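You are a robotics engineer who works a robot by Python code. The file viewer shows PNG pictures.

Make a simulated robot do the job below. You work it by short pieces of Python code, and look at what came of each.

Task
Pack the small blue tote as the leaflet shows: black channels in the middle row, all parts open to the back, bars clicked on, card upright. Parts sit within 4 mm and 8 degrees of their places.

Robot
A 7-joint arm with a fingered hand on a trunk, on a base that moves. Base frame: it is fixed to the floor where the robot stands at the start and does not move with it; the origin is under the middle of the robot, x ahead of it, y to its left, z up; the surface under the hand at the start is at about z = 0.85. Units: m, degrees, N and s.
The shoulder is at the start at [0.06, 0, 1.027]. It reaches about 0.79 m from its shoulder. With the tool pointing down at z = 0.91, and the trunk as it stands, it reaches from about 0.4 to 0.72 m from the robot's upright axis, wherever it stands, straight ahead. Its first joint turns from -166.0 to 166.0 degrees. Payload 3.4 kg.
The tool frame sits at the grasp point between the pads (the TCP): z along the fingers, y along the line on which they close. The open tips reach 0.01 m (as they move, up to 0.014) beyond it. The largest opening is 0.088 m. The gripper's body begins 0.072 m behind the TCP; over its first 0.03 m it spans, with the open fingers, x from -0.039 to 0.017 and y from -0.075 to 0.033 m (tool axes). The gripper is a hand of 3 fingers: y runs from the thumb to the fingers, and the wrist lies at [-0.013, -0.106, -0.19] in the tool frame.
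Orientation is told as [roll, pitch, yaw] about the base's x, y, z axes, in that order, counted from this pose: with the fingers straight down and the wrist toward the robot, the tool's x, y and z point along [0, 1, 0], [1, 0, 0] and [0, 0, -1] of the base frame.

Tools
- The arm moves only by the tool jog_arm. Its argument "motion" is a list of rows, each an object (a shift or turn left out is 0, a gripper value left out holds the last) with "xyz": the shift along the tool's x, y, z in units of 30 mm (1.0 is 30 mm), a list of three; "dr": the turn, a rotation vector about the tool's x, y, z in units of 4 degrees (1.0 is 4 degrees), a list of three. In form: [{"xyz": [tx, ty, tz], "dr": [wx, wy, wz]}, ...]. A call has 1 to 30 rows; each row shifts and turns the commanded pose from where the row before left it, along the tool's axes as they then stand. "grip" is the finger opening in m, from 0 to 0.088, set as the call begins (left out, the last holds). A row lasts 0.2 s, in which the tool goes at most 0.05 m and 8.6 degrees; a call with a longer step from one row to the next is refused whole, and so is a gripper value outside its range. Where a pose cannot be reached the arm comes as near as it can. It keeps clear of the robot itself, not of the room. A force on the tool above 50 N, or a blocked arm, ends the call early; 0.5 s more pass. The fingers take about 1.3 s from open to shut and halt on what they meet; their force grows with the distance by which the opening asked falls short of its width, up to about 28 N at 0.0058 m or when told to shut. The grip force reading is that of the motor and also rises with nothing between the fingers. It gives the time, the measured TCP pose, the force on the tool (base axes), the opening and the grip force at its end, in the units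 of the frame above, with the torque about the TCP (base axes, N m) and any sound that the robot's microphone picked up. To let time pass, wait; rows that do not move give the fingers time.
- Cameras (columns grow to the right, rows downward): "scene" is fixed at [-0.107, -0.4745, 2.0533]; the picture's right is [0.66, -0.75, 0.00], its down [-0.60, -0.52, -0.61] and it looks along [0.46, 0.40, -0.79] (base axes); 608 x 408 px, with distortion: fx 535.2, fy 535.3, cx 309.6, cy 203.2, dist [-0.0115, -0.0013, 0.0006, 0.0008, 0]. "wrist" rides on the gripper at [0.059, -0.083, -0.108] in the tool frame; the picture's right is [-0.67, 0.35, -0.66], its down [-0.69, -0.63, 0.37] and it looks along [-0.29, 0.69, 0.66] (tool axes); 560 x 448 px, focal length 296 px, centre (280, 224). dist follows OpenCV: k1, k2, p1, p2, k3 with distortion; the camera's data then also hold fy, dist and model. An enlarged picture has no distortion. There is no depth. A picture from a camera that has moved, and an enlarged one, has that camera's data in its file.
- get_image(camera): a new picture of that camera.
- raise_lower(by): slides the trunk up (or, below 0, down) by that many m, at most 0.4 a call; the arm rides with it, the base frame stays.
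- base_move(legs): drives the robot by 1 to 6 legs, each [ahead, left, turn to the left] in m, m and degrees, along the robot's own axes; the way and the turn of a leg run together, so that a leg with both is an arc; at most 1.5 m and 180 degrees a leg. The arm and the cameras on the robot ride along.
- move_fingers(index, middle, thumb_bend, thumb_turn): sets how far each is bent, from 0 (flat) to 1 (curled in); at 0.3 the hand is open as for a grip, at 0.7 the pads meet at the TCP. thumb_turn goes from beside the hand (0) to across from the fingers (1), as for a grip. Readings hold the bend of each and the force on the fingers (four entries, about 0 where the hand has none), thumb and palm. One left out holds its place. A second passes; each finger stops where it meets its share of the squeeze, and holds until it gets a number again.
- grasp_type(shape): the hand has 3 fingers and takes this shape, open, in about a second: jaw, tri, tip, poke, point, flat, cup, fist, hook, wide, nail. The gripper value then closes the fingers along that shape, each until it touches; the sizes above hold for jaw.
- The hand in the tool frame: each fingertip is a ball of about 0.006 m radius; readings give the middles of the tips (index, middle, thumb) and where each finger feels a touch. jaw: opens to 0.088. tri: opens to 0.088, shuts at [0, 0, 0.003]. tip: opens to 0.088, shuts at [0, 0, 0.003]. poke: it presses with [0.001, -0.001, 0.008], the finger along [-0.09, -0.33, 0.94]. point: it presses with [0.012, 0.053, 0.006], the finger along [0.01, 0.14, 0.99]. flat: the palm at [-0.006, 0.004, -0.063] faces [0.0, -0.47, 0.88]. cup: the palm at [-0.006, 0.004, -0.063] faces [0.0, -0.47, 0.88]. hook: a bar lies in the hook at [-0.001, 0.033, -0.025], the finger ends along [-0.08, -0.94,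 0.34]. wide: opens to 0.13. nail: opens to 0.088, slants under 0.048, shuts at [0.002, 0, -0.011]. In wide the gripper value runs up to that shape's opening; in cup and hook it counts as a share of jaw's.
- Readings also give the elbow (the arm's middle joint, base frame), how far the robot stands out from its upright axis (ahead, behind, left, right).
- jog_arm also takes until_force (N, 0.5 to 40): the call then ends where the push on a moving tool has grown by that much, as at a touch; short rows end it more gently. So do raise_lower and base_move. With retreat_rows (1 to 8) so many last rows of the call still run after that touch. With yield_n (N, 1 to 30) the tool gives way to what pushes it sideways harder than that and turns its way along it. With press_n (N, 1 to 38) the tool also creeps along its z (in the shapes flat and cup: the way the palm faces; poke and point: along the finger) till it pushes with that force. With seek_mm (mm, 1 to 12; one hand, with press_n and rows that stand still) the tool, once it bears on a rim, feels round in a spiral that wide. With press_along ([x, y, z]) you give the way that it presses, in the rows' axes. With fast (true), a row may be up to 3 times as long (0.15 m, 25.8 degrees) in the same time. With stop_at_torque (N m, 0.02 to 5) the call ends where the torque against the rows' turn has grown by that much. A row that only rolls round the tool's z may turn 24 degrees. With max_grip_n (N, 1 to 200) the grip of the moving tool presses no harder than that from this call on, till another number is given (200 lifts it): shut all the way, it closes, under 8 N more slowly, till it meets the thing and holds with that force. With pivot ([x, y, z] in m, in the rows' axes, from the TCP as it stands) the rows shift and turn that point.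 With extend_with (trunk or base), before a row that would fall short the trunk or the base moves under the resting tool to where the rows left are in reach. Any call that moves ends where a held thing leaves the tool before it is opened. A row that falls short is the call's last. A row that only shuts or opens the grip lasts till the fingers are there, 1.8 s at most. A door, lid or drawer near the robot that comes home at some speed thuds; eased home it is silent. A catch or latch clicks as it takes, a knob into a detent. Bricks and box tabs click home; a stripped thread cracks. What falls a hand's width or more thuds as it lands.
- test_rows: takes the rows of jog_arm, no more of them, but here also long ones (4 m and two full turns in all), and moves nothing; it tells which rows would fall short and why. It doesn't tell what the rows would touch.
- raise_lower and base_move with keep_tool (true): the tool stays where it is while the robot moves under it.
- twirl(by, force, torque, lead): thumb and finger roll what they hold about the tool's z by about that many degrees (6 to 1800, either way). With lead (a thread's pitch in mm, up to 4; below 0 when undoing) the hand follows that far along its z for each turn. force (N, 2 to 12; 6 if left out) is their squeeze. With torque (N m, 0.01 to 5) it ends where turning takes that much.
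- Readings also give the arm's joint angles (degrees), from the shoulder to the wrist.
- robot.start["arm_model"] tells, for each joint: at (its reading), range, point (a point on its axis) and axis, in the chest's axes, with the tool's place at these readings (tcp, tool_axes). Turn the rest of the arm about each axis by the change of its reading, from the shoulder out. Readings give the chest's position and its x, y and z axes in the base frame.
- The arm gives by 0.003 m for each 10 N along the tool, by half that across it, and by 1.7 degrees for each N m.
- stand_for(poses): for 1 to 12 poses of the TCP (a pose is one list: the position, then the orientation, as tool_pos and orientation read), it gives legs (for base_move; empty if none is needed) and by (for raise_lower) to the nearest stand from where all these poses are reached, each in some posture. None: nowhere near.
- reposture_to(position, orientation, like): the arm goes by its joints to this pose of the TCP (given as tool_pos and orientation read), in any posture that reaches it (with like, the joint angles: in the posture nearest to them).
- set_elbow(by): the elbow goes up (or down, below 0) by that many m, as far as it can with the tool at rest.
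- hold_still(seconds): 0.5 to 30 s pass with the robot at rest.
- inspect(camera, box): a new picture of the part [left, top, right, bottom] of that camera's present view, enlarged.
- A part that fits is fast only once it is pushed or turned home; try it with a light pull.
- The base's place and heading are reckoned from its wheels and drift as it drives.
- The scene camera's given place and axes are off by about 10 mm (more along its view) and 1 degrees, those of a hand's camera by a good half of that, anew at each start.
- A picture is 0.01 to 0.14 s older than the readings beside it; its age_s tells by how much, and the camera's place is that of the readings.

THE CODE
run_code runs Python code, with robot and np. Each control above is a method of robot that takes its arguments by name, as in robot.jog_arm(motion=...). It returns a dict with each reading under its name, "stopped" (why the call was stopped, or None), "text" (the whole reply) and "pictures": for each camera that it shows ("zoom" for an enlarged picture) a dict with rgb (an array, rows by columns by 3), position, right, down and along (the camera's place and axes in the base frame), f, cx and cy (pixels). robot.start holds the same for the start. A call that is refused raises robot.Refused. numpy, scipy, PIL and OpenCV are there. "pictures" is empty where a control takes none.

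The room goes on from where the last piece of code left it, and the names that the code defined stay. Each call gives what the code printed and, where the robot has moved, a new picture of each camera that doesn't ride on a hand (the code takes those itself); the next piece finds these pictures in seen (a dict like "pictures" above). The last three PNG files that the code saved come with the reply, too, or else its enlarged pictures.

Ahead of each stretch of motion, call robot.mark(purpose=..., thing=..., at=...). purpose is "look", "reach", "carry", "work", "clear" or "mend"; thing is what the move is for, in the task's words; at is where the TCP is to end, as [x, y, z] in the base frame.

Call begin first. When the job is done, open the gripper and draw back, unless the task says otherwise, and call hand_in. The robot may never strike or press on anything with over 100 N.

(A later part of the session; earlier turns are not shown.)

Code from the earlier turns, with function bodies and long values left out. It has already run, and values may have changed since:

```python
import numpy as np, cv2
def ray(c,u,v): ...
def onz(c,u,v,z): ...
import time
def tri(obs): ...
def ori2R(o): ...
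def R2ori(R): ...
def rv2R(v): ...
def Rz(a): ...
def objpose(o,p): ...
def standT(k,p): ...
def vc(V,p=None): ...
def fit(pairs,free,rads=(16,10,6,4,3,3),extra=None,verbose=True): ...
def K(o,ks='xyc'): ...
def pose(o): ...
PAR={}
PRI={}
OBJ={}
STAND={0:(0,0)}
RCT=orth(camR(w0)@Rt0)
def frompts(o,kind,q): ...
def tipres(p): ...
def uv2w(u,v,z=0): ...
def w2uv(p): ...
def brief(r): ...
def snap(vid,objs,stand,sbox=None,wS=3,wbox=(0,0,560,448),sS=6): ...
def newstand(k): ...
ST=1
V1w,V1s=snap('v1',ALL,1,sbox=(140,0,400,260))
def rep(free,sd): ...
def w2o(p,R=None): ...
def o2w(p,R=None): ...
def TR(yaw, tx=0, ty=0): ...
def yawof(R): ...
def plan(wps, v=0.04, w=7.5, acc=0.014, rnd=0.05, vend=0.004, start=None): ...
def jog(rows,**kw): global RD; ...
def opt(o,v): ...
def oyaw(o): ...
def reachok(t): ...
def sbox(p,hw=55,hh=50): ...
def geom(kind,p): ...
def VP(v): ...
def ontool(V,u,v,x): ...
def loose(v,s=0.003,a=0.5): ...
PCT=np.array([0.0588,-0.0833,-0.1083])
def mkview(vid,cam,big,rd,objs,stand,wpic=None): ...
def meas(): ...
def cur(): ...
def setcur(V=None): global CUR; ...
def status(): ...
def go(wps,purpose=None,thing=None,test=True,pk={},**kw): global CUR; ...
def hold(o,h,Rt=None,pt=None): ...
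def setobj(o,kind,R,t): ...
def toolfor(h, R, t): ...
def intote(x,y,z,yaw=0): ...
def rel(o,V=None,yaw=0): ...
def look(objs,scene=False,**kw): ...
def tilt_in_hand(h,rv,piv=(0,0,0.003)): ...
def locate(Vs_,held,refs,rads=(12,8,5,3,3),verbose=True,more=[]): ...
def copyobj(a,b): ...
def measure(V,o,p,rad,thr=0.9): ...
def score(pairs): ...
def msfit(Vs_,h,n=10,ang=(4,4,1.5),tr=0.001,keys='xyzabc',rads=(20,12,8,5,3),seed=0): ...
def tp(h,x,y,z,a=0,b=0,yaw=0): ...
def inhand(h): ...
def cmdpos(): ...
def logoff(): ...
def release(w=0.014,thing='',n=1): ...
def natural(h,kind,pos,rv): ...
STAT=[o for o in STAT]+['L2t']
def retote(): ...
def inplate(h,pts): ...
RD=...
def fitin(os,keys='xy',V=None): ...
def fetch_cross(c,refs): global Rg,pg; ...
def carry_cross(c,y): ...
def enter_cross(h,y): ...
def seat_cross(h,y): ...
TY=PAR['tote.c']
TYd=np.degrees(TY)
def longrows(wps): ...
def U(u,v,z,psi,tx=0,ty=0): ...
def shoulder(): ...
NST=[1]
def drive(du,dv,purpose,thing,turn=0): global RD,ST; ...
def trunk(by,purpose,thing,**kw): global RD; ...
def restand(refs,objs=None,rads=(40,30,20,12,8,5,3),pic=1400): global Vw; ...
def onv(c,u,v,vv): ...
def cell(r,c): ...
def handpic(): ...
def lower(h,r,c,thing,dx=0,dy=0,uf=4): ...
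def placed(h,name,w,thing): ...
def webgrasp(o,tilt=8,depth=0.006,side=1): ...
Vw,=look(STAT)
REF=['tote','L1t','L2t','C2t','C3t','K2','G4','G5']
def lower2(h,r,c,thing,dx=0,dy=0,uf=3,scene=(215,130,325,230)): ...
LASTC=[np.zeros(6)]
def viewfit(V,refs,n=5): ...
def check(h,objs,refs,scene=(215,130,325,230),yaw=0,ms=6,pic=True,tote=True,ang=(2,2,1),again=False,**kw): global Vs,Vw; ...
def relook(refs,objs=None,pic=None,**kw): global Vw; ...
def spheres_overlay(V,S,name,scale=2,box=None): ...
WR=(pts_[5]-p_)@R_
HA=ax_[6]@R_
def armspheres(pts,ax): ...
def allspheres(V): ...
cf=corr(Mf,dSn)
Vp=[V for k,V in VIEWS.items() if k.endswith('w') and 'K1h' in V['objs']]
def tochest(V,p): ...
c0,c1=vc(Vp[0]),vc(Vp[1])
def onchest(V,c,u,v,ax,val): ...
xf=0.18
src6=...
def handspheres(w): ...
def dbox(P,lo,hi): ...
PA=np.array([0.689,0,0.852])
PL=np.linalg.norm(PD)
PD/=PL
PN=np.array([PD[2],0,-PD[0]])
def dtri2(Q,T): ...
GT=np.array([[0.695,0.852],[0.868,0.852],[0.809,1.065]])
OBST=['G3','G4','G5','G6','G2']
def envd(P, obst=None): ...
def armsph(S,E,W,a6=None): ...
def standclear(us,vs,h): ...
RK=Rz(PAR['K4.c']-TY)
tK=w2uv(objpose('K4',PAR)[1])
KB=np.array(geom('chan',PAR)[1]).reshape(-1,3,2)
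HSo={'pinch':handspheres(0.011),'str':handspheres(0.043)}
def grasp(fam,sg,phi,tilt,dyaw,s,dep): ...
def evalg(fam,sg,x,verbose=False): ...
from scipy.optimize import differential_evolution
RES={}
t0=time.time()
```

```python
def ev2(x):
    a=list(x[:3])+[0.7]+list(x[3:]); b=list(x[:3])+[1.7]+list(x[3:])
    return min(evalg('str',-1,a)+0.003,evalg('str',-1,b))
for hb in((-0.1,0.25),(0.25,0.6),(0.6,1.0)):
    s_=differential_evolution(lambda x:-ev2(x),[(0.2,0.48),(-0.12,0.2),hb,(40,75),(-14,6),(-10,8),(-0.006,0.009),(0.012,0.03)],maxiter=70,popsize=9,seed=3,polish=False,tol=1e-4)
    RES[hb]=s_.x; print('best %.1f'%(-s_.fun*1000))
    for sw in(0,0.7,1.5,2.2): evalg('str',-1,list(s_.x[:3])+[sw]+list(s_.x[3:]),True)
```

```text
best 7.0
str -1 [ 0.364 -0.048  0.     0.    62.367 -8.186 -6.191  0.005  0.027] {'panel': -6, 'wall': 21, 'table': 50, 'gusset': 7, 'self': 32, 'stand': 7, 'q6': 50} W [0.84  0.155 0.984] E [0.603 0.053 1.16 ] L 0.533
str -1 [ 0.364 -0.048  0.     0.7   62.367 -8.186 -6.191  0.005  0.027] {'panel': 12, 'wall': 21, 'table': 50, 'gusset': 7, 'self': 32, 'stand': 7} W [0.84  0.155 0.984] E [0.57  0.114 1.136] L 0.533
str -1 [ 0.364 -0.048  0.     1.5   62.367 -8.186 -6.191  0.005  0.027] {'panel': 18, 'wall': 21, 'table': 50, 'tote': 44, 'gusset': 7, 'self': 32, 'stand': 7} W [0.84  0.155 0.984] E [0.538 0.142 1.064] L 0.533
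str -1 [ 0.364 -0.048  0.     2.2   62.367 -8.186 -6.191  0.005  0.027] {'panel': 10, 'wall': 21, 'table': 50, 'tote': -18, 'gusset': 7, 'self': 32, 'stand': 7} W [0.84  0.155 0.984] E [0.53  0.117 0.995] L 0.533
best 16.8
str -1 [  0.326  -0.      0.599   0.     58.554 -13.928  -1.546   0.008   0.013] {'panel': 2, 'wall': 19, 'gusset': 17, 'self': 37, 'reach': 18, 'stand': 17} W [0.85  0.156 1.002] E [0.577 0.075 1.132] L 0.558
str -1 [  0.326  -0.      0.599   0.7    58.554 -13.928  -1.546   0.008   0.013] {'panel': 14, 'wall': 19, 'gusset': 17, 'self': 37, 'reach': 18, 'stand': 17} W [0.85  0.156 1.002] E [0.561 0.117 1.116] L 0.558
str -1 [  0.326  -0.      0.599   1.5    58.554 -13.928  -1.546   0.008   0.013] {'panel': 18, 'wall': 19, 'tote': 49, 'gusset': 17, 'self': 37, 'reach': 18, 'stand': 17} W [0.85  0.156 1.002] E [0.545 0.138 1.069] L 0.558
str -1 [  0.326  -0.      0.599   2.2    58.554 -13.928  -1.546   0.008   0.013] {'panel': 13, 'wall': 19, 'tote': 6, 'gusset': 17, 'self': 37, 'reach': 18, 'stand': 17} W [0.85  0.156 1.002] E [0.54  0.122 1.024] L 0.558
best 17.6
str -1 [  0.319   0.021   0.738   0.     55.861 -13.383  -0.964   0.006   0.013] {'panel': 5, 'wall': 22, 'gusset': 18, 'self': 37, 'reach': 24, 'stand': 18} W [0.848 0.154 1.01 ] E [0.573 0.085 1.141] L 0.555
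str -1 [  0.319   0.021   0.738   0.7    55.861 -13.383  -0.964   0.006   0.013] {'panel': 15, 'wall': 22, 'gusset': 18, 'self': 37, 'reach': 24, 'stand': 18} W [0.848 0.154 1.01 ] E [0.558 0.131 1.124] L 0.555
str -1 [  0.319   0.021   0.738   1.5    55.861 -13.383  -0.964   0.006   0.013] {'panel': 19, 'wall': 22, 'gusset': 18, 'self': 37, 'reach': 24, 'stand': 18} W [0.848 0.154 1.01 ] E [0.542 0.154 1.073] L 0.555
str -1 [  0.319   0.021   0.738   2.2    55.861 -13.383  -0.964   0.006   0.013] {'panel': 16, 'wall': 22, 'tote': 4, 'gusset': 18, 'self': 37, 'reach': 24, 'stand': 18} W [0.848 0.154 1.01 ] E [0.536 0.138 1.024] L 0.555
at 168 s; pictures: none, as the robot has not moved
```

```python
xs=RES[(0.6,1.0)]; SH=np.array([0.319,0.021,1.115]); HD=0.738
pG,RG=grasp('str',-1,56,-13,-1,0.005,0.014); print(pG,RG)
KP=np.array([[x,y,z] for x in(-.019,.019) for y in(-.029,.029) for z in(0,.045,.09)]); KPt=((tK+KP@RK.T)-pG)@RG
def clear(p,R,sw,held,S=None,E=None,w=0.043,obst=None,withK=True):
    S=SH if S is None else S
    C,r=handspheres(w) if w!=0.043 else HSo['str']; C=p+C@R.T; W=p+R@WR; L=np.linalg.norm(W-S); Lc=min(L,0.572); e=(W-S)/L
    if E is None:
        a=(0.2627**2-0.3125**2+Lc**2)/(2*Lc); hh=np.sqrt(max(0.2627**2-a*a,0)); up=np.array([0,0,1])-e*e[2]; up/=np.linalg.norm(up); lf=np.cross(up,e)
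        E=S+a*e+hh*(np.cos(sw)*up+np.sin(sw)*lf)
    f=(W-E)/np.linalg.norm(W-E); ha=R@HA; a6=np.cross(f,ha); a6/=np.linalg.norm(a6)
    Ca,ra=armsph(S,E,W,a6); D=envd(np.r_[C,Ca],obst); rr=np.r_[r,ra]; out={k:(v-rr).min() for k,v in D.items()}
    if held:
        for k,v in envd(p+KPt@R.T,obst).items():
            if k!='table': out['K-'+k]=v.min()
    out['reach']=(0.562-L)*2+0.01; out['q6']=(108-np.degrees(np.arccos(f@ha)))/500
    return out
def wp_(d): return pG+np.array(d[:3]),Rz(np.radians(d[3]))@RG
def pathev(x,verbose=False):
    ds=[np.array([0,0,0,0]),np.array([0,0,0.03,0]),x[0:4],x[4:8],np.array([x[8],x[9],0.03,x[10]]),np.array([x[8],x[9],0,x[10]])]; m=[]
    for i in range(len(ds)-1):
        for t in np.linspace(0,1,5)[1:]:
            p,R=wp_(ds[i]+t*(ds[i+1]-ds[i])); o1=clear(p,R,0.7,True); o2=clear(p,R,1.5,True); o={k:min(o1[k]+0.002,o2[k]) for k in o1}
            m.append(min(o.values()))
            if verbose: print(i,t,p.round(3),{k:round(v*1000) for k,v in o.items() if v<0.035})
    m=np.array(m); return m.min()+0.3*np.minimum(m,0.04).mean()-0.004*sum(np.linalg.norm((ds[i+1]-ds[i])*[1,1,1,0.002]) for i in range(5))
t0=time.time()
b=[(-0.04,0.02),(0.02,0.14),(0.02,0.09),(-5,40),(-0.12,0.02),(0.1,0.26),(0.02,0.09),(-5,60),(-0.2,-0.1),(0.2,0.26),(0,50)]
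s_=differential_evolution(lambda x:-pathev(x),b,maxiter=35,popsize=6,seed=3,polish=False,tol=1e-4); XP=s_.x; print(XP.round(3),time.time()-t0); pathev(XP,True)
```

```text
[ 0.9353 -0.0288  0.9291] [[ 0.5325 -0.4749  0.7006]
 [-0.1706 -0.871  -0.4607]
 [ 0.829   0.1258 -0.5449]]
[-0.013  0.137  0.04  17.965 -0.053  0.2    0.031 33.921 -0.105  0.214 45.993] 205.43604350090027
0 0.25 [ 0.935 -0.029  0.937] {'panel': 17, 'wall': 22, 'gusset': 18, 'K-wall': 29, 'reach': 30}
0 0.5 [ 0.935 -0.029  0.944] {'panel': 17, 'wall': 22, 'gusset': 20, 'K-wall': 29, 'reach': 32}
0 0.75 [ 0.935 -0.029  0.952] {'panel': 18, 'wall': 22, 'gusset': 22, 'K-wall': 29, 'reach': 35}
0 1.0 [ 0.935 -0.029  0.959] {'panel': 19, 'wall': 22, 'gusset': 24, 'K-wall': 29}
1 0.25 [0.932 0.006 0.962] {'panel': 24, 'wall': 29, 'gusset': 21, 'K-wall': 34}
1 0.5 [0.929 0.04  0.964] {'panel': 31, 'wall': 35, 'gusset': 31}
1 0.75 [0.926 0.074 0.967] {}
1 1.0 [0.923 0.109 0.969] {}
2 0.25 [0.913 0.124 0.967] {}
2 0.5 [0.903 0.14  0.965] {}
2 0.75 [0.893 0.156 0.963] {}
2 1.0 [0.882 0.172 0.96 ] {}
3 0.25 [0.869 0.175 0.96 ] {}
3 0.5 [0.857 0.178 0.96 ] {}
3 0.75 [0.844 0.181 0.959] {}
3 1.0 [0.831 0.185 0.959] {}
4 0.25 [0.831 0.185 0.952] {}
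4 0.5 [0.831 0.185 0.944] {}
4 0.75 [0.831 0.185 0.937] {}
4 1.0 [0.831 0.185 0.929] {}
at 168 s; pictures: none, as the robot has not moved
```

```python
placed('K3h','K3t',0.016,'black channel')
p0,Rc=cur()
go([(p0+[0,0,0.04],None),(p0+uv2w(0.03,0,0.075),TR(TYd+10,-8))],'clear','black channel',pk=dict(rnd=0.015))
robot.mark(purpose='reach',thing='black channel',at=RD['tool_pos'])
RD=robot.set_elbow(by=0.2); setcur(); status(); print(RD['elbow'],RD['trunk travel left (down, up)'])
trunk(RD['trunk travel left (down, up)'][1],'reach','black channel'); print(RD['trunk travel left (down, up)'],RD['robot x, y, heading'],shoulder())
```

```text
stopped None t 169.2 world [478.1 130.2 939.8] ori [ -2.26 -10.56  -6.31] F [-0.1, -0.2, 0.5] T [-0.01, -0.03, 0.0] w 0.0146 0.0 ff [0.0, 0.0, 0.1, 0.0, 0.0, 0.1] q [140.9, 74.2, 90.7, 142.1, -82.6, 30.6, 1.0] chest 1.094 {'mean force': [0.02, 0.17, -0.14]}
stopped None t 170.8 world [ 509.   126.7 1013.4] ori [ 0.04 -8.08  2.93] F [0.4, 0.6, 0.0] T [0.02, 0.0, -0.01] w 0.0142 0.1 ff [0.0, 0.1, 0.0, 0.1, 0.0, 0.0] q [129.7, 76.7, 103.8, 127.9, -61.7, 48.0, -13.1] chest 1.094 {}
  rows 6 miss [ 1.07  0.21 -1.31] [ 0.04 -0.08  0.01]
stopped None t 173.0 world [ 508.5  127.  1013.2] ori [-0.   -8.11  2.9 ] F [-0.2, -0.6, 0.4] T [0.02, -0.03, 0.0] w 0.0142 0.1 ff [0.0, 0.0, 0.0, 0.0, 0.0, 0.0] q [139.5, 14.6, 89.5, 128.1, 43.6, 37.2, -95.0] chest 1.0939 {}
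[0.2, 0.3079, 1.347] [-0.567, 0.023]
stopped None t 173.9 world [ 508.2  127.7 1036.2] ori [ 0.13 -8.16  2.84] F [-0.4, 0.2, -0.1] T [0.02, 0.02, -0.01] w 0.0142 0.0 ff [0.0, 0.0, 0.0, 0.0, 0.0, 0.0] q [139.7, 14.0, 89.5, 128.1, 44.4, 37.6, -95.5] chest 1.1167 {}
[-0.59, 0.0] [0.1745, 0.3802, -6.8] [0.1882 0.3981 1.1168]
at 174 s; pictures: scene
```

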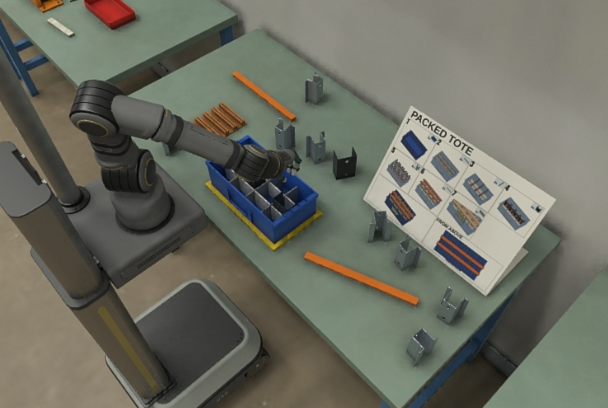

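```python
def robot_uv():
    Rs,ts=standT(ST,PAR); a=w2uv(o2w(RD['chest position'])); X=np.array(RD['chest axes'])[0]; X=w2uv(Rs@X); return a[:2],np.arctan2(X[1],X[0])
def legs_for(targets):
    a,h=robot_uv(); legs=[]; tr=[]
    for b,hb in targets:
        th=hb-h; D=Rz(-(h+th/2))[:2,:2]@(np.array(b)-a); l=D/np.sinc(th/2/np.pi); legs.append([round(float(l[0]),4),round(float(l[1]),4),round(float(np.degrees(th)),2)])
        for t in np.linspace(0.1,1,10):
            q=a+Rz(h+th*t/2)[:2,:2]@l*t*np.sinc(th*t/2/np.pi); tr.append((q,h+th*t))
        a,h=np.array(b),hb
    return legs,tr
def drive2(targets,purpose,thing,dry=False,**kw):
    global RD,ST
    legs,tr=legs_for(targets); print(legs,[round(standclear(*(q+0.0606*np.array([np.cos(h),np.sin(h)])),h)*1000) for q,h in tr])
    a,h=robot_uv(); p=w2uv(cur()[0]); q=Rz(tr[-1][1]-h)@(p-[*a,0])+[*tr[-1][0],0]; print('tool ends at',q)
    if dry: return
    robot.mark(purpose=purpose,thing=thing,at=[round(float(x),4) for x in w2o(Rz(TY)@q)])
    Rs,ts=standT(ST,PAR); old=ST
    RD=robot.base_move(legs=legs,**kw)
    NST[0]+=1; ST=NST[0]; newstand(ST); c=np.array([*STAND[ST],0]); t=Rs@c+ts-c
    PAR['s%d.x'%ST],PAR['s%d.y'%ST],PAR['s%d.z'%ST]=t; PAR['s%d.c'%ST]=PAR['s%d.c'%old]
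    for k,sg in zip('xyzc',(.008,.008,.0007,.012)): PRI['s%d.%s'%(ST,k)]=(PAR['s%d.%s'%(ST,k)],sg)
    LASTC[0]=np.zeros(6); setcur(); status(); print('shoulder',shoulder(),np.degrees(robot_uv()[1]))
AX=SH[:2]-0.0606*np.array([np.cos(HD),np.sin(HD)])
drive2([((0.15,-0.045),HD),(AX-[0.03,0.006],HD)],'reach','black channel',dry=True)
```

```text
[[-0.1426, -0.4307, 42.12], [0.0826, -0.0491, 0.0]] [93, 95, 96, 94, 90, 90, 97, 105, 115, 84, 79, 74, 69, 64, 59, 54, 49, 44, 39, 35]
tool ends at [0.652  0.0616 1.0362]
at 174 s; pictures: none, as the robot has not moved
```

```python
import inspect
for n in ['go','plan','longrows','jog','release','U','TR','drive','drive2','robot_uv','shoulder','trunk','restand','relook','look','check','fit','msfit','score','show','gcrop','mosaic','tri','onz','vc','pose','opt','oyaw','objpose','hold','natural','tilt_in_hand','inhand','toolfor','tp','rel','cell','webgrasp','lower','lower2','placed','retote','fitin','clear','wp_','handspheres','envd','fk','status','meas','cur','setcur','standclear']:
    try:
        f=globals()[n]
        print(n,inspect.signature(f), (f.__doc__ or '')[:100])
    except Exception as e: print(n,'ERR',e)
print([o['name'] if isinstance(o,dict) and 'name' in o else o for o in STAT] if isinstance(STAT,list) else STAT)
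print(REF if not isinstance(REF[0],dict) else [o.get('name') for o in REF])
print(PAR)
status()
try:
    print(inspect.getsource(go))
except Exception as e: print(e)
```

```text
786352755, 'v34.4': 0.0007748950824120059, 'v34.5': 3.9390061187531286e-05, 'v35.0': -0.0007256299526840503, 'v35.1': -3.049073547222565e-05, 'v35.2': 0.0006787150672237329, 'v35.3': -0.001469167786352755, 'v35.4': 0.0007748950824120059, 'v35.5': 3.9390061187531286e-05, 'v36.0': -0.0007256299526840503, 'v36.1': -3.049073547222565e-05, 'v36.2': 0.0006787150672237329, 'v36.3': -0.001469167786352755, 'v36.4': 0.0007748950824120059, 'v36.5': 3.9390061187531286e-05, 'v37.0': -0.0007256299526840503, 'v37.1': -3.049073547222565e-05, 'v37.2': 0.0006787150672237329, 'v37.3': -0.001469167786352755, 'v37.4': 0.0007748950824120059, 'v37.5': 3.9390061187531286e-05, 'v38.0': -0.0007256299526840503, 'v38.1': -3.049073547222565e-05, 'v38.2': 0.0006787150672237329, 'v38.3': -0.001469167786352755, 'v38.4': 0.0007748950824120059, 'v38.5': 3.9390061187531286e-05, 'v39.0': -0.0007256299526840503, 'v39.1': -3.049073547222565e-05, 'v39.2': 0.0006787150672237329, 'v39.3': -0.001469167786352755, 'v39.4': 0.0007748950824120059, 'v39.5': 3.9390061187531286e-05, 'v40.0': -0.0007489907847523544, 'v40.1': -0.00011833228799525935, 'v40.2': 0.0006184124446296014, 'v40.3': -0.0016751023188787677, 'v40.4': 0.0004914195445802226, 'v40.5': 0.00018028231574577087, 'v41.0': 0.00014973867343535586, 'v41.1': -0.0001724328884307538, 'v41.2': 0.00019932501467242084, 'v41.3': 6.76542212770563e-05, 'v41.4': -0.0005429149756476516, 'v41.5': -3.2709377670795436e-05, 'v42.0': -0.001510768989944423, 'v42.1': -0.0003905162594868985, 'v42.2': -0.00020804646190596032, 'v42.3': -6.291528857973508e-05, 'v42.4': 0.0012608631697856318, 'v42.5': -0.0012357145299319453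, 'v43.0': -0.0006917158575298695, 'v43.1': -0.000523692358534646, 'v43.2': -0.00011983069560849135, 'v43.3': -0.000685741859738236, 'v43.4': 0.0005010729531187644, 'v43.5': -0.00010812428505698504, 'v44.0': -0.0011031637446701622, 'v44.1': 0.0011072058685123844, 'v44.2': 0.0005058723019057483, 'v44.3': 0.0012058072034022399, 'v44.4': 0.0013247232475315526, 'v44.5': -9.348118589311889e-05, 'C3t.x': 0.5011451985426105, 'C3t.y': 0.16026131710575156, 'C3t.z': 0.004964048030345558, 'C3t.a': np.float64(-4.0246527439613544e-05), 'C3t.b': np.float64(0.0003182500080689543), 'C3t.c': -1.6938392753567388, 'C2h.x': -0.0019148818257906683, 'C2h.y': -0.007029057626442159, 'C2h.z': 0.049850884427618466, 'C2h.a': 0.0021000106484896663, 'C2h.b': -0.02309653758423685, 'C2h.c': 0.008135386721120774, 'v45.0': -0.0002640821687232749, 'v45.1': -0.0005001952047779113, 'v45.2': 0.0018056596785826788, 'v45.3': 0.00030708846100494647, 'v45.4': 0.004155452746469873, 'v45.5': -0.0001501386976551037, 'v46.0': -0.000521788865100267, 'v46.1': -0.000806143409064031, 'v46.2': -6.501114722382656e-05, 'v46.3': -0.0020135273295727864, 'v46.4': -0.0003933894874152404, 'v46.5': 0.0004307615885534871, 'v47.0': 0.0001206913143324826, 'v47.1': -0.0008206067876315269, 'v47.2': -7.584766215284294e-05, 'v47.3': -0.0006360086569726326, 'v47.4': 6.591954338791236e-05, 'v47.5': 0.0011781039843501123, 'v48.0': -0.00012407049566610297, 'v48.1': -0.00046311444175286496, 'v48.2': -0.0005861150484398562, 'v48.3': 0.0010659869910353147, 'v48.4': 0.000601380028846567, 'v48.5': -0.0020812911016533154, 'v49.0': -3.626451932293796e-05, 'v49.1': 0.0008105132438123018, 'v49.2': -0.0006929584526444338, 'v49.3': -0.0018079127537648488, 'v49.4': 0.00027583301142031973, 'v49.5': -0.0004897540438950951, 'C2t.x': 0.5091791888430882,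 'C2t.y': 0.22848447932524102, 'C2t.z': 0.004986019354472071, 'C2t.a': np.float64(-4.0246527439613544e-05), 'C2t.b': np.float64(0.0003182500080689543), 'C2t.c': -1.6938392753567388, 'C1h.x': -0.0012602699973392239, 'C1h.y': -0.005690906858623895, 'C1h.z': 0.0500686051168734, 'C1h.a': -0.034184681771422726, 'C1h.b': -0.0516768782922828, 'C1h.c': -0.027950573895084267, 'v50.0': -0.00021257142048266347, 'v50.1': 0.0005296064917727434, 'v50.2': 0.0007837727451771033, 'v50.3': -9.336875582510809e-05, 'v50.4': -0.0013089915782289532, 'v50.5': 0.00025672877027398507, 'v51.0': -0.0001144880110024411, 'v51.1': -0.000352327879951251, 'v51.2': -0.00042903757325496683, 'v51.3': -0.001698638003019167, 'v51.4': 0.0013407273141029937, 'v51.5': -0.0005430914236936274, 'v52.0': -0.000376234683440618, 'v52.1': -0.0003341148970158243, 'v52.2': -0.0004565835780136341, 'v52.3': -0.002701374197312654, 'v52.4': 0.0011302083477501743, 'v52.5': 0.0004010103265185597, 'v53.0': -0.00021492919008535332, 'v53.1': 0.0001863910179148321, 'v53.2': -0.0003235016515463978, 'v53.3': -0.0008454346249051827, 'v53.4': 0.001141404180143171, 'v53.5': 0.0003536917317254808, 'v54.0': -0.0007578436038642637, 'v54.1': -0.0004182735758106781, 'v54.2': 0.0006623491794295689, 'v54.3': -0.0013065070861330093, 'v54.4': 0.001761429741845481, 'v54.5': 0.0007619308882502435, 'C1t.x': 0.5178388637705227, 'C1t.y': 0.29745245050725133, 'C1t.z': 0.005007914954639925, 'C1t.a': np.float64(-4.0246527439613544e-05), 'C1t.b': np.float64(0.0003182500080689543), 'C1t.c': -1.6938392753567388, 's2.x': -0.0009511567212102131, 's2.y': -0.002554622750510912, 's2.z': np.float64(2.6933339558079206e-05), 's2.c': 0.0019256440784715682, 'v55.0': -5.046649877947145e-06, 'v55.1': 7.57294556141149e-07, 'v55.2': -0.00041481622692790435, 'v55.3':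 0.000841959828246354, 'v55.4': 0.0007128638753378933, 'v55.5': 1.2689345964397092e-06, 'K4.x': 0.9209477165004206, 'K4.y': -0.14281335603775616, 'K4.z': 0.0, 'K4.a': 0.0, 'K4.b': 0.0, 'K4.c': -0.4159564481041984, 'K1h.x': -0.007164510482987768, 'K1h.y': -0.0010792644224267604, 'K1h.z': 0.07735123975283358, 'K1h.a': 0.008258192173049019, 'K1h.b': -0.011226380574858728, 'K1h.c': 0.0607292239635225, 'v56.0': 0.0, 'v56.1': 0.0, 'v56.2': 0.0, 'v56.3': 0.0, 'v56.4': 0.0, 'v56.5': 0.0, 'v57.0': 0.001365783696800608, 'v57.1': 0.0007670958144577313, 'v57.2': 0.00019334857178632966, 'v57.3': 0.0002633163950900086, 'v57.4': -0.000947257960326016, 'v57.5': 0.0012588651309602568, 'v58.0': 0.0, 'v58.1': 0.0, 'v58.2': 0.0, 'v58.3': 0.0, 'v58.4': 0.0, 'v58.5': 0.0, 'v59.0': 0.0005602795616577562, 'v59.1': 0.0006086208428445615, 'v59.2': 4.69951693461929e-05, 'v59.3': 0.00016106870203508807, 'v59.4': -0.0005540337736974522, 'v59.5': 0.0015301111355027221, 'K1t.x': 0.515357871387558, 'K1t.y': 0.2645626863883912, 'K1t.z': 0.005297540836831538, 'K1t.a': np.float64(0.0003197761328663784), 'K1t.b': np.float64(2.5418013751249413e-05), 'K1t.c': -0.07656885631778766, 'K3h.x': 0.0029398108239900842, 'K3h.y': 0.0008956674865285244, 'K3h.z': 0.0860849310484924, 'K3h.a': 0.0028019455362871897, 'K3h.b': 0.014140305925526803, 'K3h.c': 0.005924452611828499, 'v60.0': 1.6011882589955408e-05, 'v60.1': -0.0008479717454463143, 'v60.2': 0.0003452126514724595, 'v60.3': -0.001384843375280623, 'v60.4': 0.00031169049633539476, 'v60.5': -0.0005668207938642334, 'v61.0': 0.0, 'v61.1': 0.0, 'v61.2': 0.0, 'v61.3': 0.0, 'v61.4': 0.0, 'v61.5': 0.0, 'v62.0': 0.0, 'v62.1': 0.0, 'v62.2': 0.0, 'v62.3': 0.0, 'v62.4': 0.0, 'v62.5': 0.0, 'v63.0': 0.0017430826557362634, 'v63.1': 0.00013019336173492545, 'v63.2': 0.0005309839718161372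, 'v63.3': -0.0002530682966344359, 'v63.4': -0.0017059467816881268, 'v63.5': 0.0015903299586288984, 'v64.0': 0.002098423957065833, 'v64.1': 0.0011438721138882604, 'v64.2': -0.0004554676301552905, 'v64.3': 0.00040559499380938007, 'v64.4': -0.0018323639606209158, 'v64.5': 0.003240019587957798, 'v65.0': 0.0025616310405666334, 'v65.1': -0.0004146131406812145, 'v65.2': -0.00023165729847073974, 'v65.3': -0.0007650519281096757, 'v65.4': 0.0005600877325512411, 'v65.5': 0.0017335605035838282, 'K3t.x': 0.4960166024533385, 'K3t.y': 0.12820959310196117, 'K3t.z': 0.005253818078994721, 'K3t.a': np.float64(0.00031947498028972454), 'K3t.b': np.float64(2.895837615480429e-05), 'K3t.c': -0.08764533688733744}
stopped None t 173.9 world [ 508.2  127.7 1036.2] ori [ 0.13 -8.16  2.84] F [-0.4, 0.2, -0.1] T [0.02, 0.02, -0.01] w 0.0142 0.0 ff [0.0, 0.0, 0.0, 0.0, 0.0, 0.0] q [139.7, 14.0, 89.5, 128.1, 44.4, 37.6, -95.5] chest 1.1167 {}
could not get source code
at 174 s; pictures: none, as the robot has not moved
```

```python
print(AX,SH,HD,robot_uv(),shoulder())
r=drive2([((0.15,-0.045),HD),(AX-[0.03,0.006],HD)],'reach','black channel',dry=True)
print(r)
import dis
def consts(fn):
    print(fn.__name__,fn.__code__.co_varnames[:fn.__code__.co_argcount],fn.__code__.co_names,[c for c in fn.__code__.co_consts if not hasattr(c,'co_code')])
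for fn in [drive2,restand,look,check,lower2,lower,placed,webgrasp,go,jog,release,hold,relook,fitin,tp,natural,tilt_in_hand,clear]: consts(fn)
```

```text
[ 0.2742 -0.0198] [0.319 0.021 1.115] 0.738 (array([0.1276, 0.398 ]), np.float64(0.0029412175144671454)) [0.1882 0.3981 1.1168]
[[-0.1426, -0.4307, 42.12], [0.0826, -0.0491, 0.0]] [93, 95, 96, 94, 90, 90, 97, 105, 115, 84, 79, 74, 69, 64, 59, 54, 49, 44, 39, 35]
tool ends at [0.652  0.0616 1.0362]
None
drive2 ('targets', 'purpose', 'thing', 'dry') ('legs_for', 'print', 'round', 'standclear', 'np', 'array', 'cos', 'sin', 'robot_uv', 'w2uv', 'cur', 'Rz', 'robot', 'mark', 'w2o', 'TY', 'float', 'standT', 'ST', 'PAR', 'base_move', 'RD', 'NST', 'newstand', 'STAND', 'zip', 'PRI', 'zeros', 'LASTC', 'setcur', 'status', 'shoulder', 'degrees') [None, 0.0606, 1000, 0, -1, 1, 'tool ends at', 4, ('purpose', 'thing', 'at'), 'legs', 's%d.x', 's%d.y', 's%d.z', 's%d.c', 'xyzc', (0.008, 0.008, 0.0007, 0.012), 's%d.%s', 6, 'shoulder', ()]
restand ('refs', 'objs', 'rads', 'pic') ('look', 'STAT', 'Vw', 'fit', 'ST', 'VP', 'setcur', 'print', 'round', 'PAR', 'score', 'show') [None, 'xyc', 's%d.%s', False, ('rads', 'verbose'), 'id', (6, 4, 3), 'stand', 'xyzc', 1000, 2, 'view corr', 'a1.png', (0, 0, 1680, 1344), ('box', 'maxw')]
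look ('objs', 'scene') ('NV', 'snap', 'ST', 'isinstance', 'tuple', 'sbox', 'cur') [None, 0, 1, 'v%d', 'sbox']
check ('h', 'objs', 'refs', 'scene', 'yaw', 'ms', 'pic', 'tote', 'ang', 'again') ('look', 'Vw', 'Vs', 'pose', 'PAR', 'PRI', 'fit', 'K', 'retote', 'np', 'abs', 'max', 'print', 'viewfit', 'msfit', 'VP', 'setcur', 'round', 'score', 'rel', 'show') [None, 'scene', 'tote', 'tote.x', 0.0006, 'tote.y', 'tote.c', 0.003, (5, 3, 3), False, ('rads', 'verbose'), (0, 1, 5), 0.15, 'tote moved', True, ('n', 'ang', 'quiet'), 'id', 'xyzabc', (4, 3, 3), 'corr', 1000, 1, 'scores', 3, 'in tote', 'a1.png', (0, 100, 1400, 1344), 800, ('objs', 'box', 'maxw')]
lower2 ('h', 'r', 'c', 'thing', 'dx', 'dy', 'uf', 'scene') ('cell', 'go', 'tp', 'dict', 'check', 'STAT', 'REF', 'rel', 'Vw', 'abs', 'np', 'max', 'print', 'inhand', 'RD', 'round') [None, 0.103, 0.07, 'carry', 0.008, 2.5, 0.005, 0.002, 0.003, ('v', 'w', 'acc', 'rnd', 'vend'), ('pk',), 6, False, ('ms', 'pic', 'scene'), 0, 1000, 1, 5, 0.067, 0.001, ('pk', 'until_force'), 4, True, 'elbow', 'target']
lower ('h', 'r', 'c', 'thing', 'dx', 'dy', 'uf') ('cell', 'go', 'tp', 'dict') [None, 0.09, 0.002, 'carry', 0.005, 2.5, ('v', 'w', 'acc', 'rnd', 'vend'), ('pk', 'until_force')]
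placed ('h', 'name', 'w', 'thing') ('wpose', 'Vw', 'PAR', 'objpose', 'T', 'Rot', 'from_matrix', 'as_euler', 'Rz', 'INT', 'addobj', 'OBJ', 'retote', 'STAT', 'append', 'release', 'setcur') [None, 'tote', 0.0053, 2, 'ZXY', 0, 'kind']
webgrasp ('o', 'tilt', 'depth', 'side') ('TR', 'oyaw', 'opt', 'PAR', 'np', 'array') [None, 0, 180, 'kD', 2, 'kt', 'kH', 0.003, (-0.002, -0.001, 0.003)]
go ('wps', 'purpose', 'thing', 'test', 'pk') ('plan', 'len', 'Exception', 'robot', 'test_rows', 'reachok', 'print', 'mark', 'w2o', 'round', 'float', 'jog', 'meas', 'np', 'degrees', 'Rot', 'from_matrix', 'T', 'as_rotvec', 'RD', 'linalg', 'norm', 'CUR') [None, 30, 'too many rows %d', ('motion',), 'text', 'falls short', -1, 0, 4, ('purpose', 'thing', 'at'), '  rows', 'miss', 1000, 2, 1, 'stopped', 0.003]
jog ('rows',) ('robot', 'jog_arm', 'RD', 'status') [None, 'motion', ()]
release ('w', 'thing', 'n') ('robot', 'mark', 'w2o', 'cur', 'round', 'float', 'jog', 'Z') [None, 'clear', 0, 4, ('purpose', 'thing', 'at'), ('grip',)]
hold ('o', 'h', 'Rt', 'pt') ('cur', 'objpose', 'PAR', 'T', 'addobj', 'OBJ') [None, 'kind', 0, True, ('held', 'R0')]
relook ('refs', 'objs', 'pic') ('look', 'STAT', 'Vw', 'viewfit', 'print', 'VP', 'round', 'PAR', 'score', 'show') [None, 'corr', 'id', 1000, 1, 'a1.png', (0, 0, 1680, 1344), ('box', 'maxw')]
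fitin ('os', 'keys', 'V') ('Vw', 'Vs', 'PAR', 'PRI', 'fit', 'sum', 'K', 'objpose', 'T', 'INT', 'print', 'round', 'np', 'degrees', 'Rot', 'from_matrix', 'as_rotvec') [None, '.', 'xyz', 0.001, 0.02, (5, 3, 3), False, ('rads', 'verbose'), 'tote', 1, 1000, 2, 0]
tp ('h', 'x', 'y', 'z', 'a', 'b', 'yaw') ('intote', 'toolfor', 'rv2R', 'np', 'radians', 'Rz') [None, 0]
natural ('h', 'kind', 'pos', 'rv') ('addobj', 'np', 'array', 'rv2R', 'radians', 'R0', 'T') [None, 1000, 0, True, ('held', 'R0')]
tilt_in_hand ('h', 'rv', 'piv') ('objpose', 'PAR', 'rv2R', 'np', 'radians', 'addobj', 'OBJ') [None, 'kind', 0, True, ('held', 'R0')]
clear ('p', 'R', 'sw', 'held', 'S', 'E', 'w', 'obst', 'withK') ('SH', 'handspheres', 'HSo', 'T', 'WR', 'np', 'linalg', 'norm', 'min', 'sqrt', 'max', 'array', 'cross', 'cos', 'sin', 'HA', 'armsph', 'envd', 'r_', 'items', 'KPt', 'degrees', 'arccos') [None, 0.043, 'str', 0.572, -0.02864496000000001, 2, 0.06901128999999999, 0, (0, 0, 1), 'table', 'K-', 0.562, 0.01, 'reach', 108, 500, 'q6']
at 174 s; pictures: none, as the robot has not moved
```

```python
drive2([((0.15,-0.045),HD),(AX-[0.03,0.006],HD)],'reach','black channel')
restand(['tote','K2','G4','G3','G5','G2'])
print(robot_uv(),shoulder())
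```

```text
[[-0.1426, -0.4307, 42.12], [0.0826, -0.0491, 0.0]] [93, 95, 96, 94, 90, 90, 97, 105, 115, 84, 79, 74, 69, 64, 59, 54, 49, 44, 39, 35]
tool ends at [0.652  0.0616 1.0362]
stopped None t 177.5 world [ 649.8  -13.5 1036.9] ori [ 0.12 -8.26 45.06] F [0.1, -0.3, 0.5] T [0.0, 0.01, -0.02] w 0.0142 0.2 ff [0.0, 0.0, 0.0, 0.0, 0.0, 0.1] q [139.8, 14.0, 89.6, 128.0, 44.3, 37.7, -95.4] chest 1.1145 {}
shoulder [0.2822 0.0184 1.1146] 42.310985801074544
stand [2.99, -1.91, np.float64(0.03), 4.57] view corr [0.03, 0.01, 0.08, -0.69, -0.66, 0.05] [('tote', 89, 102), ('K2', 89, 99), ('G4', 91, 119), ('G3', 83, 112), ('G5', 0, 0), ('G2', 49, 73)]
(array([ 0.2405, -0.0215]), np.float64(0.7411103605755566)) [0.2852 0.0194 1.1146]
at 177 s; pictures: scene, a1.png
```

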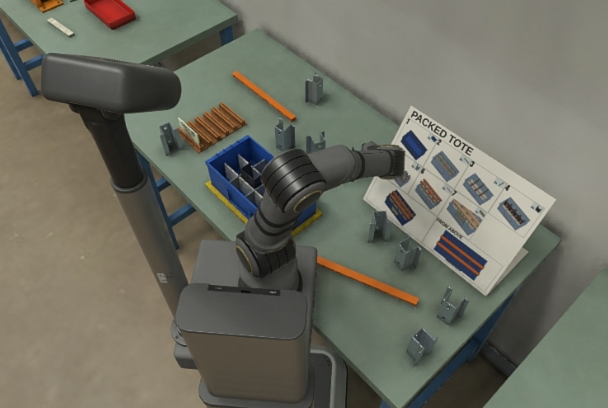

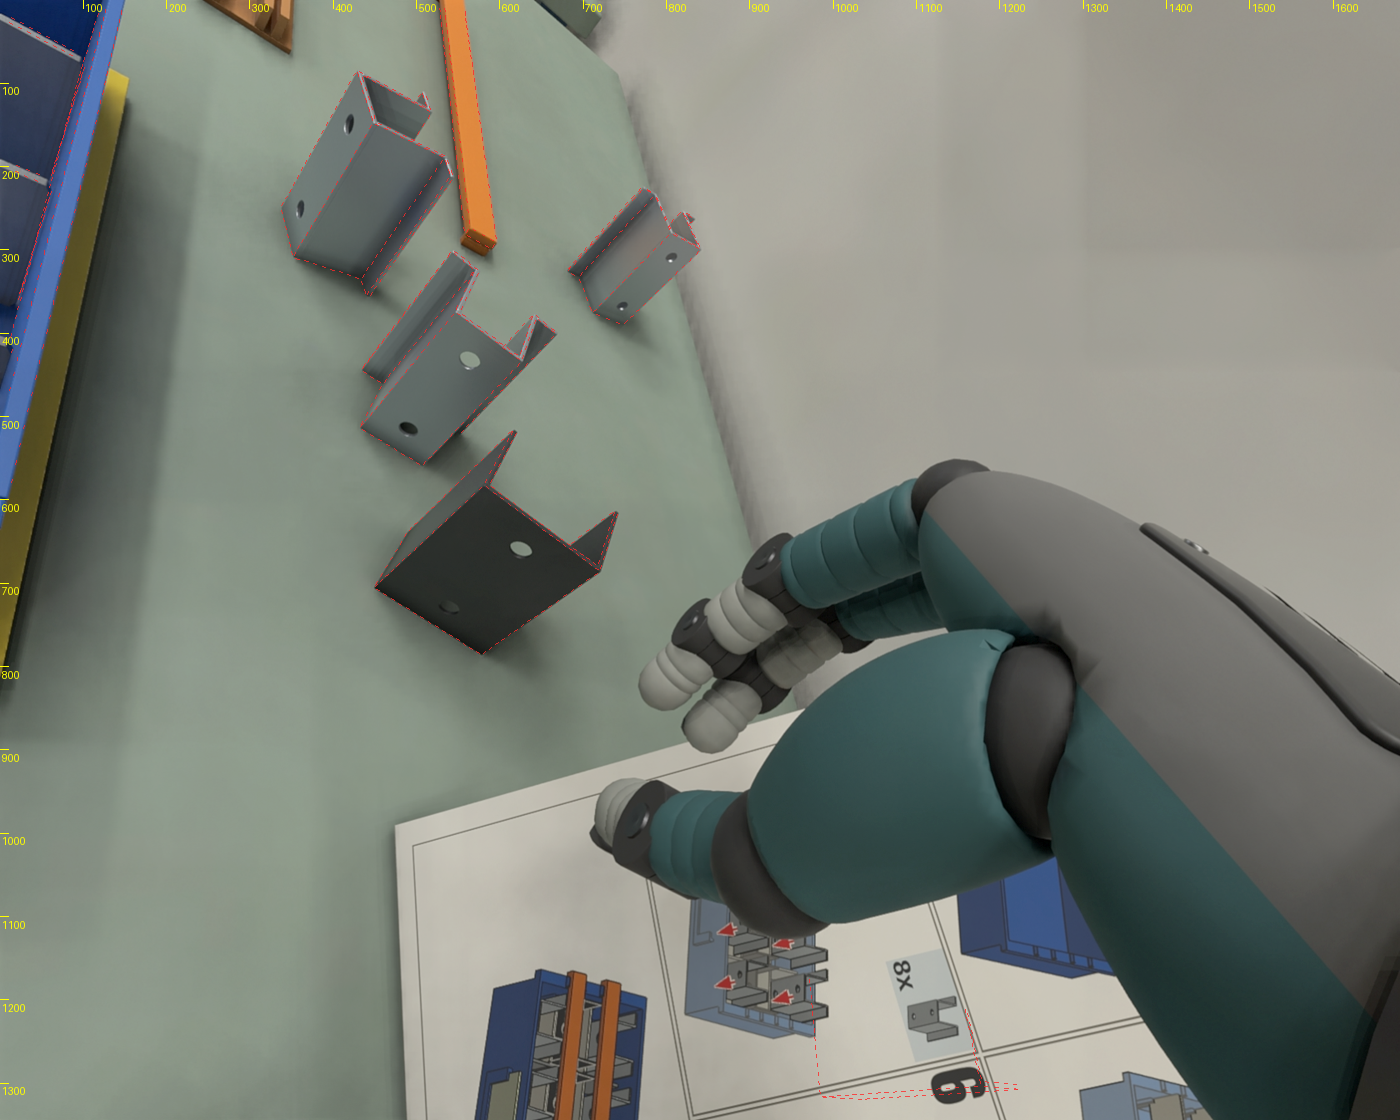

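```python
drive2([(AX,HD)],'reach','black channel',dry=True)
print(standclear(SH[0],SH[1],HD))
import types
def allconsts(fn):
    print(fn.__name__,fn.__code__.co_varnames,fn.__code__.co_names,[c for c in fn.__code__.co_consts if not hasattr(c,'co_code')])
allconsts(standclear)
dis.dis(webgrasp)
```

```text
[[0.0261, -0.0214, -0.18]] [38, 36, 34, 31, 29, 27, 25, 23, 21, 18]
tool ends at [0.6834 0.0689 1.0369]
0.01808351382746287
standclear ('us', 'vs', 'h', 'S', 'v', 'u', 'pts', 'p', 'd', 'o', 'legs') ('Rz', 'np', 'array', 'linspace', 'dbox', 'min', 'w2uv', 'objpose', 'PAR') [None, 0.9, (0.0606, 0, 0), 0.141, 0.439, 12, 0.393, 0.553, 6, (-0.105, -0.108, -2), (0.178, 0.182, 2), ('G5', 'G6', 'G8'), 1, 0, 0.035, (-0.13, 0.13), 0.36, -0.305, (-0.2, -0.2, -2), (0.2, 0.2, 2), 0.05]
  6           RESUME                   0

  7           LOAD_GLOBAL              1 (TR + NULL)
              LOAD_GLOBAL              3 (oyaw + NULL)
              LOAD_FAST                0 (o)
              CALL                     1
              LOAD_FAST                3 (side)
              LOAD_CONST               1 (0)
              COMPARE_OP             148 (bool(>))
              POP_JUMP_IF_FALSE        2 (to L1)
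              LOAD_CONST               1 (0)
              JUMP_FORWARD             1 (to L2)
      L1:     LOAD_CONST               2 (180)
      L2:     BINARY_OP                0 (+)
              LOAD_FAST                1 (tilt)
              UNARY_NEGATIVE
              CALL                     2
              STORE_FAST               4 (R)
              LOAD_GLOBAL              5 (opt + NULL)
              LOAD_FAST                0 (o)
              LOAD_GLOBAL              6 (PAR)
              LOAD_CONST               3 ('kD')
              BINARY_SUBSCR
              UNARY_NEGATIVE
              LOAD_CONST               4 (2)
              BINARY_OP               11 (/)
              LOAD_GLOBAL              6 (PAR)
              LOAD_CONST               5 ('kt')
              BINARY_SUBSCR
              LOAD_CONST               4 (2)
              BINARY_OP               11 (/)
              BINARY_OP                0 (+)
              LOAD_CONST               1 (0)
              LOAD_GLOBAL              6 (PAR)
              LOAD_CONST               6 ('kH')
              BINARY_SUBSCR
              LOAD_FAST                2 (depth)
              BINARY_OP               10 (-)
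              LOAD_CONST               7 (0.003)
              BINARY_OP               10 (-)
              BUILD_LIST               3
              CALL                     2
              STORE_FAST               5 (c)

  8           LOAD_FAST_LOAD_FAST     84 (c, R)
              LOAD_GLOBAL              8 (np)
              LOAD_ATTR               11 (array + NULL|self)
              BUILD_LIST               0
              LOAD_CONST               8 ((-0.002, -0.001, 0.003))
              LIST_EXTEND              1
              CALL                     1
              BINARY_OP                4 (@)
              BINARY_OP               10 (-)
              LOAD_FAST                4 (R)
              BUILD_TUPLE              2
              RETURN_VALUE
at 177 s; pictures: none, as the robot has not moved
```

```python
drive2([(AX,HD)],'reach','black channel')
restand(['tote','K2','G4','G3','G2'],pic=900)
print(robot_uv(),shoulder())
pg,Rg=webgrasp('K2')
print(pg,w2uv(pg),R2ori(Rg),cur()[0],R2ori(cur()[1]),RD['elbow'])
print({k:round(PAR[k],4) for k in PAR if k.startswith('K3h')}, OBJ['K3h'])
print(inhand('K3h'))
```

```text
[[0.0261, -0.0214, -0.18]] [38, 36, 34, 31, 29, 27, 25, 23, 21, 18]
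tool ends at [0.6834 0.0689 1.0369]
stopped None t 178.4 world [ 686.2  -16.1 1036.9] ori [ 0.02 -8.29 45.01] F [0.7, 0.2, 0.5] T [0.02, -0.02, -0.02] w 0.0142 0.1 ff [0.1, 0.0, 0.0, 0.0, 0.0, 0.0] q [139.8, 14.0, 89.6, 128.1, 44.3, 37.7, -95.4] chest 1.1165 {}
shoulder [0.3178 0.0207 1.1166] 42.28600781509652
stand [3.11, -1.38, np.float64(0.03), 6.28] view corr [0.0, 0.0, 0.02, -0.44, 0.16, 0.03] [('tote', 0, 0), ('K2', 92, 109), ('G4', 116, 134), ('G3', 93, 124), ('G2', 53, 79)]
(array([ 0.273 , -0.0196]), np.float64(0.7397415914779887)) [0.3178 0.0212 1.1166]
[0.7233 0.1005 0.9339] [0.7054 0.1887 0.9339] [ 0.     -8.     55.6558] [ 0.6863 -0.015   1.037 ] [ 0.0076 -8.2656 45.1097] [0.3352, -0.0893, 1.3692]
{'K3h.x': 0.0029, 'K3h.y': 0.0009, 'K3h.z': 0.0861, 'K3h.a': 0.0028, 'K3h.b': 0.0141, 'K3h.c': 0.0059} {'kind': 'chan', 'held': True, 'R0': array([[ 0.0215,  0.999 , -0.039 ],
       [ 0.9851, -0.0145,  0.1716],
       [ 0.1709, -0.0421, -0.9844]])}
(array([ 2.94,  0.9 , 86.08]), array([10.67,  2.52, -1.38]))
at 178 s; pictures: scene, a1.png
```

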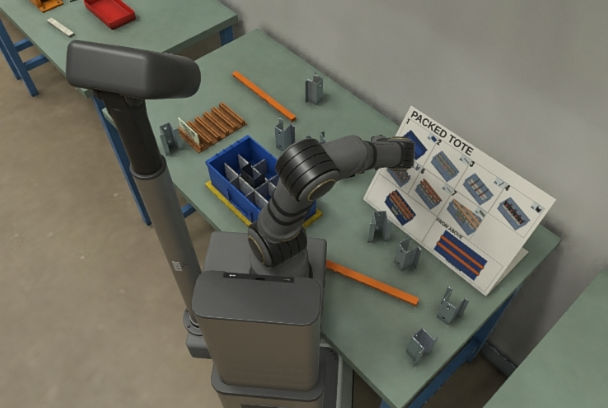

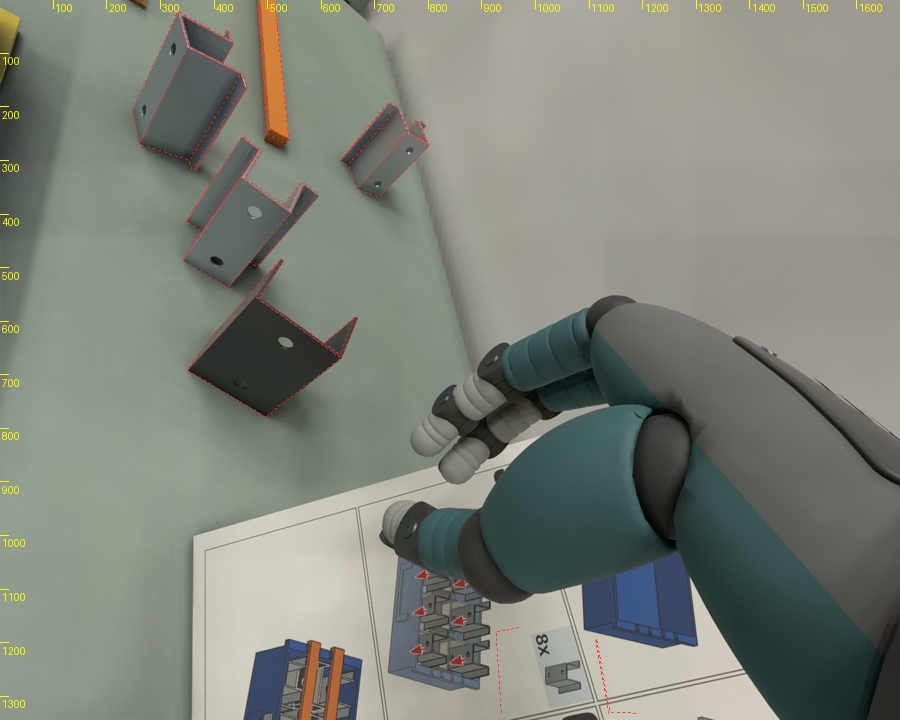

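```python
fit([(Vw,['K2'])],K('K2'),rads=(4,3,3),verbose=False); print(pose('K2'))
pg,Rg=webgrasp('K2',tilt=10)
up=np.array([0,0,1.])
go([(pg+0.035*up,Rg),(pg,Rg)],'reach','black channel',pk=dict(v=0.03,acc=0.01,rnd=0.015,vend=0.003),grip=0.022)
relook(['K2','G4','G3'],pic=900)
print(meas()[0]-pg)
```

```text
Traceback (most recent call last):
  File "code98", line 1, in <module>
    fit([(Vw,['K2'])],K('K2'),rads=(4,3,3),verbose=False); print(pose('K2'))
    ~~~^^^^^^^^^^^^^^^^^^^^^^^^^^^^^^^^^^^^^^^^^^^^^^^^^^
TypeError: unhashable type: 'list'
at 178 s; pictures: none, as the robot has not moved
```

```python
dis.dis(fitin)
dis.dis(check)
```

```text
LOAD_GLOBAL             31 (VP + NULL)
                LOAD_GLOBAL              2 (Vw)
                LOAD_CONST              16 ('id')
                BINARY_SUBSCR
                CALL                     1
                LOAD_GLOBAL             15 (K + NULL)
                LOAD_FAST                0 (h)
                LOAD_CONST              17 ('xyzabc')
                CALL                     2
                BINARY_OP                0 (+)
                LOAD_CONST              18 ((4, 3, 3))
                LOAD_CONST               9 (False)
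                LOAD_CONST              10 (('rads', 'verbose'))
                CALL_KW                  4
                POP_TOP
                LOAD_GLOBAL             33 (setcur + NULL)
                LOAD_GLOBAL              2 (Vw)
                CALL                     1
                POP_TOP

  22            LOAD_GLOBAL             25 (print + NULL)
                LOAD_CONST              19 ('corr')
                LOAD_GLOBAL             31 (VP + NULL)
                LOAD_GLOBAL              2 (Vw)
                LOAD_CONST              16 ('id')
                BINARY_SUBSCR
                CALL                     1
                GET_ITER
                LOAD_FAST_AND_CLEAR     14 (k)
                SWAP                     2
        L7:     BUILD_LIST               0
                SWAP                     2
                GET_ITER
        L8:     FOR_ITER                25 (to L9)
                STORE_FAST              14 (k)
                LOAD_GLOBAL             35 (round + NULL)
                LOAD_GLOBAL              8 (PAR)
                LOAD_FAST               14 (k)
                BINARY_SUBSCR
                LOAD_CONST              20 (1000)
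                BINARY_OP                5 (*)
                LOAD_CONST              21 (1)
                CALL                     2
                LIST_APPEND              2
                JUMP_BACKWARD           27 (to L8)
        L9:     END_FOR
                POP_TOP
       L10:     SWAP                     2
                STORE_FAST              14 (k)
                LOAD_CONST              22 ('scores')
                LOAD_FAST                2 (refs)
                LOAD_CONST               0 (None)
                LOAD_CONST              23 (3)
                BINARY_SLICE
                LOAD_FAST                0 (h)
                BUILD_LIST               1
                BINARY_OP                0 (+)
                GET_ITER
                LOAD_FAST_AND_CLEAR     13 (o)
                LOAD_FAST_AND_CLEAR     15 (a)
                SWAP                     3
       L11:     BUILD_LIST               0
                SWAP                     2
                GET_ITER
       L12:     FOR_ITER                50 (to L17)
                STORE_FAST_LOAD_FAST   221 (o, o)
                BUILD_LIST               1
                LOAD_GLOBAL             37 (score + NULL)
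                LOAD_GLOBAL              2 (Vw)
                LOAD_FAST               13 (o)
                BUILD_TUPLE              2
                BUILD_LIST               1
                CALL                     1
                GET_ITER
                LOAD_FAST_AND_CLEAR     15 (a)
                SWAP                     2
       L13:     BUILD_LIST               0
                SWAP                     2
                GET_ITER
       L14:     FOR_ITER                14 (to L15)
                STORE_FAST              15 (a)
                LOAD_GLOBAL             35 (round + NULL)
                LOAD_FAST               15 (a)
                CALL                     1
                LIST_APPEND              2
                JUMP_BACKWARD           16 (to L14)
       L15:     END_FOR
                POP_TOP
       L16:     SWAP                     2
                STORE_FAST              15 (a)
                LIST_EXTEND              1
                CALL_INTRINSIC_1         6 (INTRINSIC_LIST_TO_TUPLE)
                LIST_APPEND              2
                JUMP_BACKWARD           52 (to L12)
       L17:     END_FOR
                POP_TOP
       L18:     SWAP                     3
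                STORE_FAST              15 (a)
                STORE_FAST              13 (o)
                LOAD_CONST               1 ('scene')
                LOAD_GLOBAL             37 (score + NULL)
                LOAD_GLOBAL              4 (Vs)
                LOAD_FAST                0 (h)
                BUILD_TUPLE              2
                BUILD_LIST               1
                CALL                     1
                GET_ITER
                LOAD_FAST_AND_CLEAR     15 (a)
                SWAP                     2
       L19:     BUILD_LIST               0
                SWAP                     2
                GET_ITER
       L20:     FOR_ITER                14 (to L21)
                STORE_FAST              15 (a)
                LOAD_GLOBAL             35 (round + NULL)
                LOAD_FAST               15 (a)
                CALL                     1
                LIST_APPEND              2
                JUMP_BACKWARD           16 (to L20)
       L21:     END_FOR
                POP_TOP
       L22:     SWAP                     2
                STORE_FAST              15 (a)
                CALL                     6
                POP_TOP

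  23            LOAD_GLOBAL             25 (print + NULL)
                LOAD_CONST              24 ('in tote')
                BUILD_LIST               1
                LOAD_GLOBAL             39 (rel + NULL)
                LOAD_FAST                0 (h)
                LOAD_GLOBAL              2 (Vw)
                LOAD_FAST                4 (yaw)
                CALL                     3
                LIST_EXTEND              1
                CALL_INTRINSIC_1         6 (INTRINSIC_LIST_TO_TUPLE)
                CALL_FUNCTION_EX         0
                POP_TOP

  24            LOAD_FAST                6 (pic)
                TO_BOOL
                POP_JUMP_IF_FALSE       20 (to L23)
                LOAD_GLOBAL             41 (show + NULL)
                LOAD_GLOBAL              2 (Vw)
                LOAD_CONST              25 ('a1.png')
                LOAD_CONST               2 ('tote')
                LOAD_FAST                0 (h)
                BUILD_LIST               2
                LOAD_CONST              26 ((0, 100, 1400, 1344))
                LOAD_CONST              27 (800)
                LOAD_CONST              28 (('objs', 'box', 'maxw'))
                CALL_KW                  5
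                POP_TOP
                RETURN_CONST             0 (None)
       L23:     RETURN_CONST             0 (None)

  --   L24:     SWAP                     2
                POP_TOP

  21            SWAP                     2
                STORE_FAST              13 (o)
                RERAISE                  0

  --   L25:     SWAP                     2
                POP_TOP

  22            SWAP                     2
                STORE_FAST              14 (k)
                RERAISE                  0

  --   L26:     SWAP                     2
                POP_TOP

  22            SWAP                     2
                STORE_FAST              15 (a)
                RERAISE                  0

  --   L27:     SWAP                     2
                POP_TOP

  22            SWAP                     3
                STORE_FAST              15 (a)
                STORE_FAST              13 (o)
                RERAISE                  0

  --   L28:     SWAP                     2
                POP_TOP

  22            SWAP                     2
                STORE_FAST              15 (a)
                RERAISE                  0
ExceptionTable:
  L3 to L6 -> L24 [4]
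  L7 to L10 -> L25 [5]
  L11 to L13 -> L27 [8]
  L13 to L16 -> L26 [12]
  L16 to L18 -> L27 [8]
  L19 to L22 -> L28 [9]
  L26 to L27 -> L27 [8]
at 178 s; pictures: none, as the robot has not moved
```

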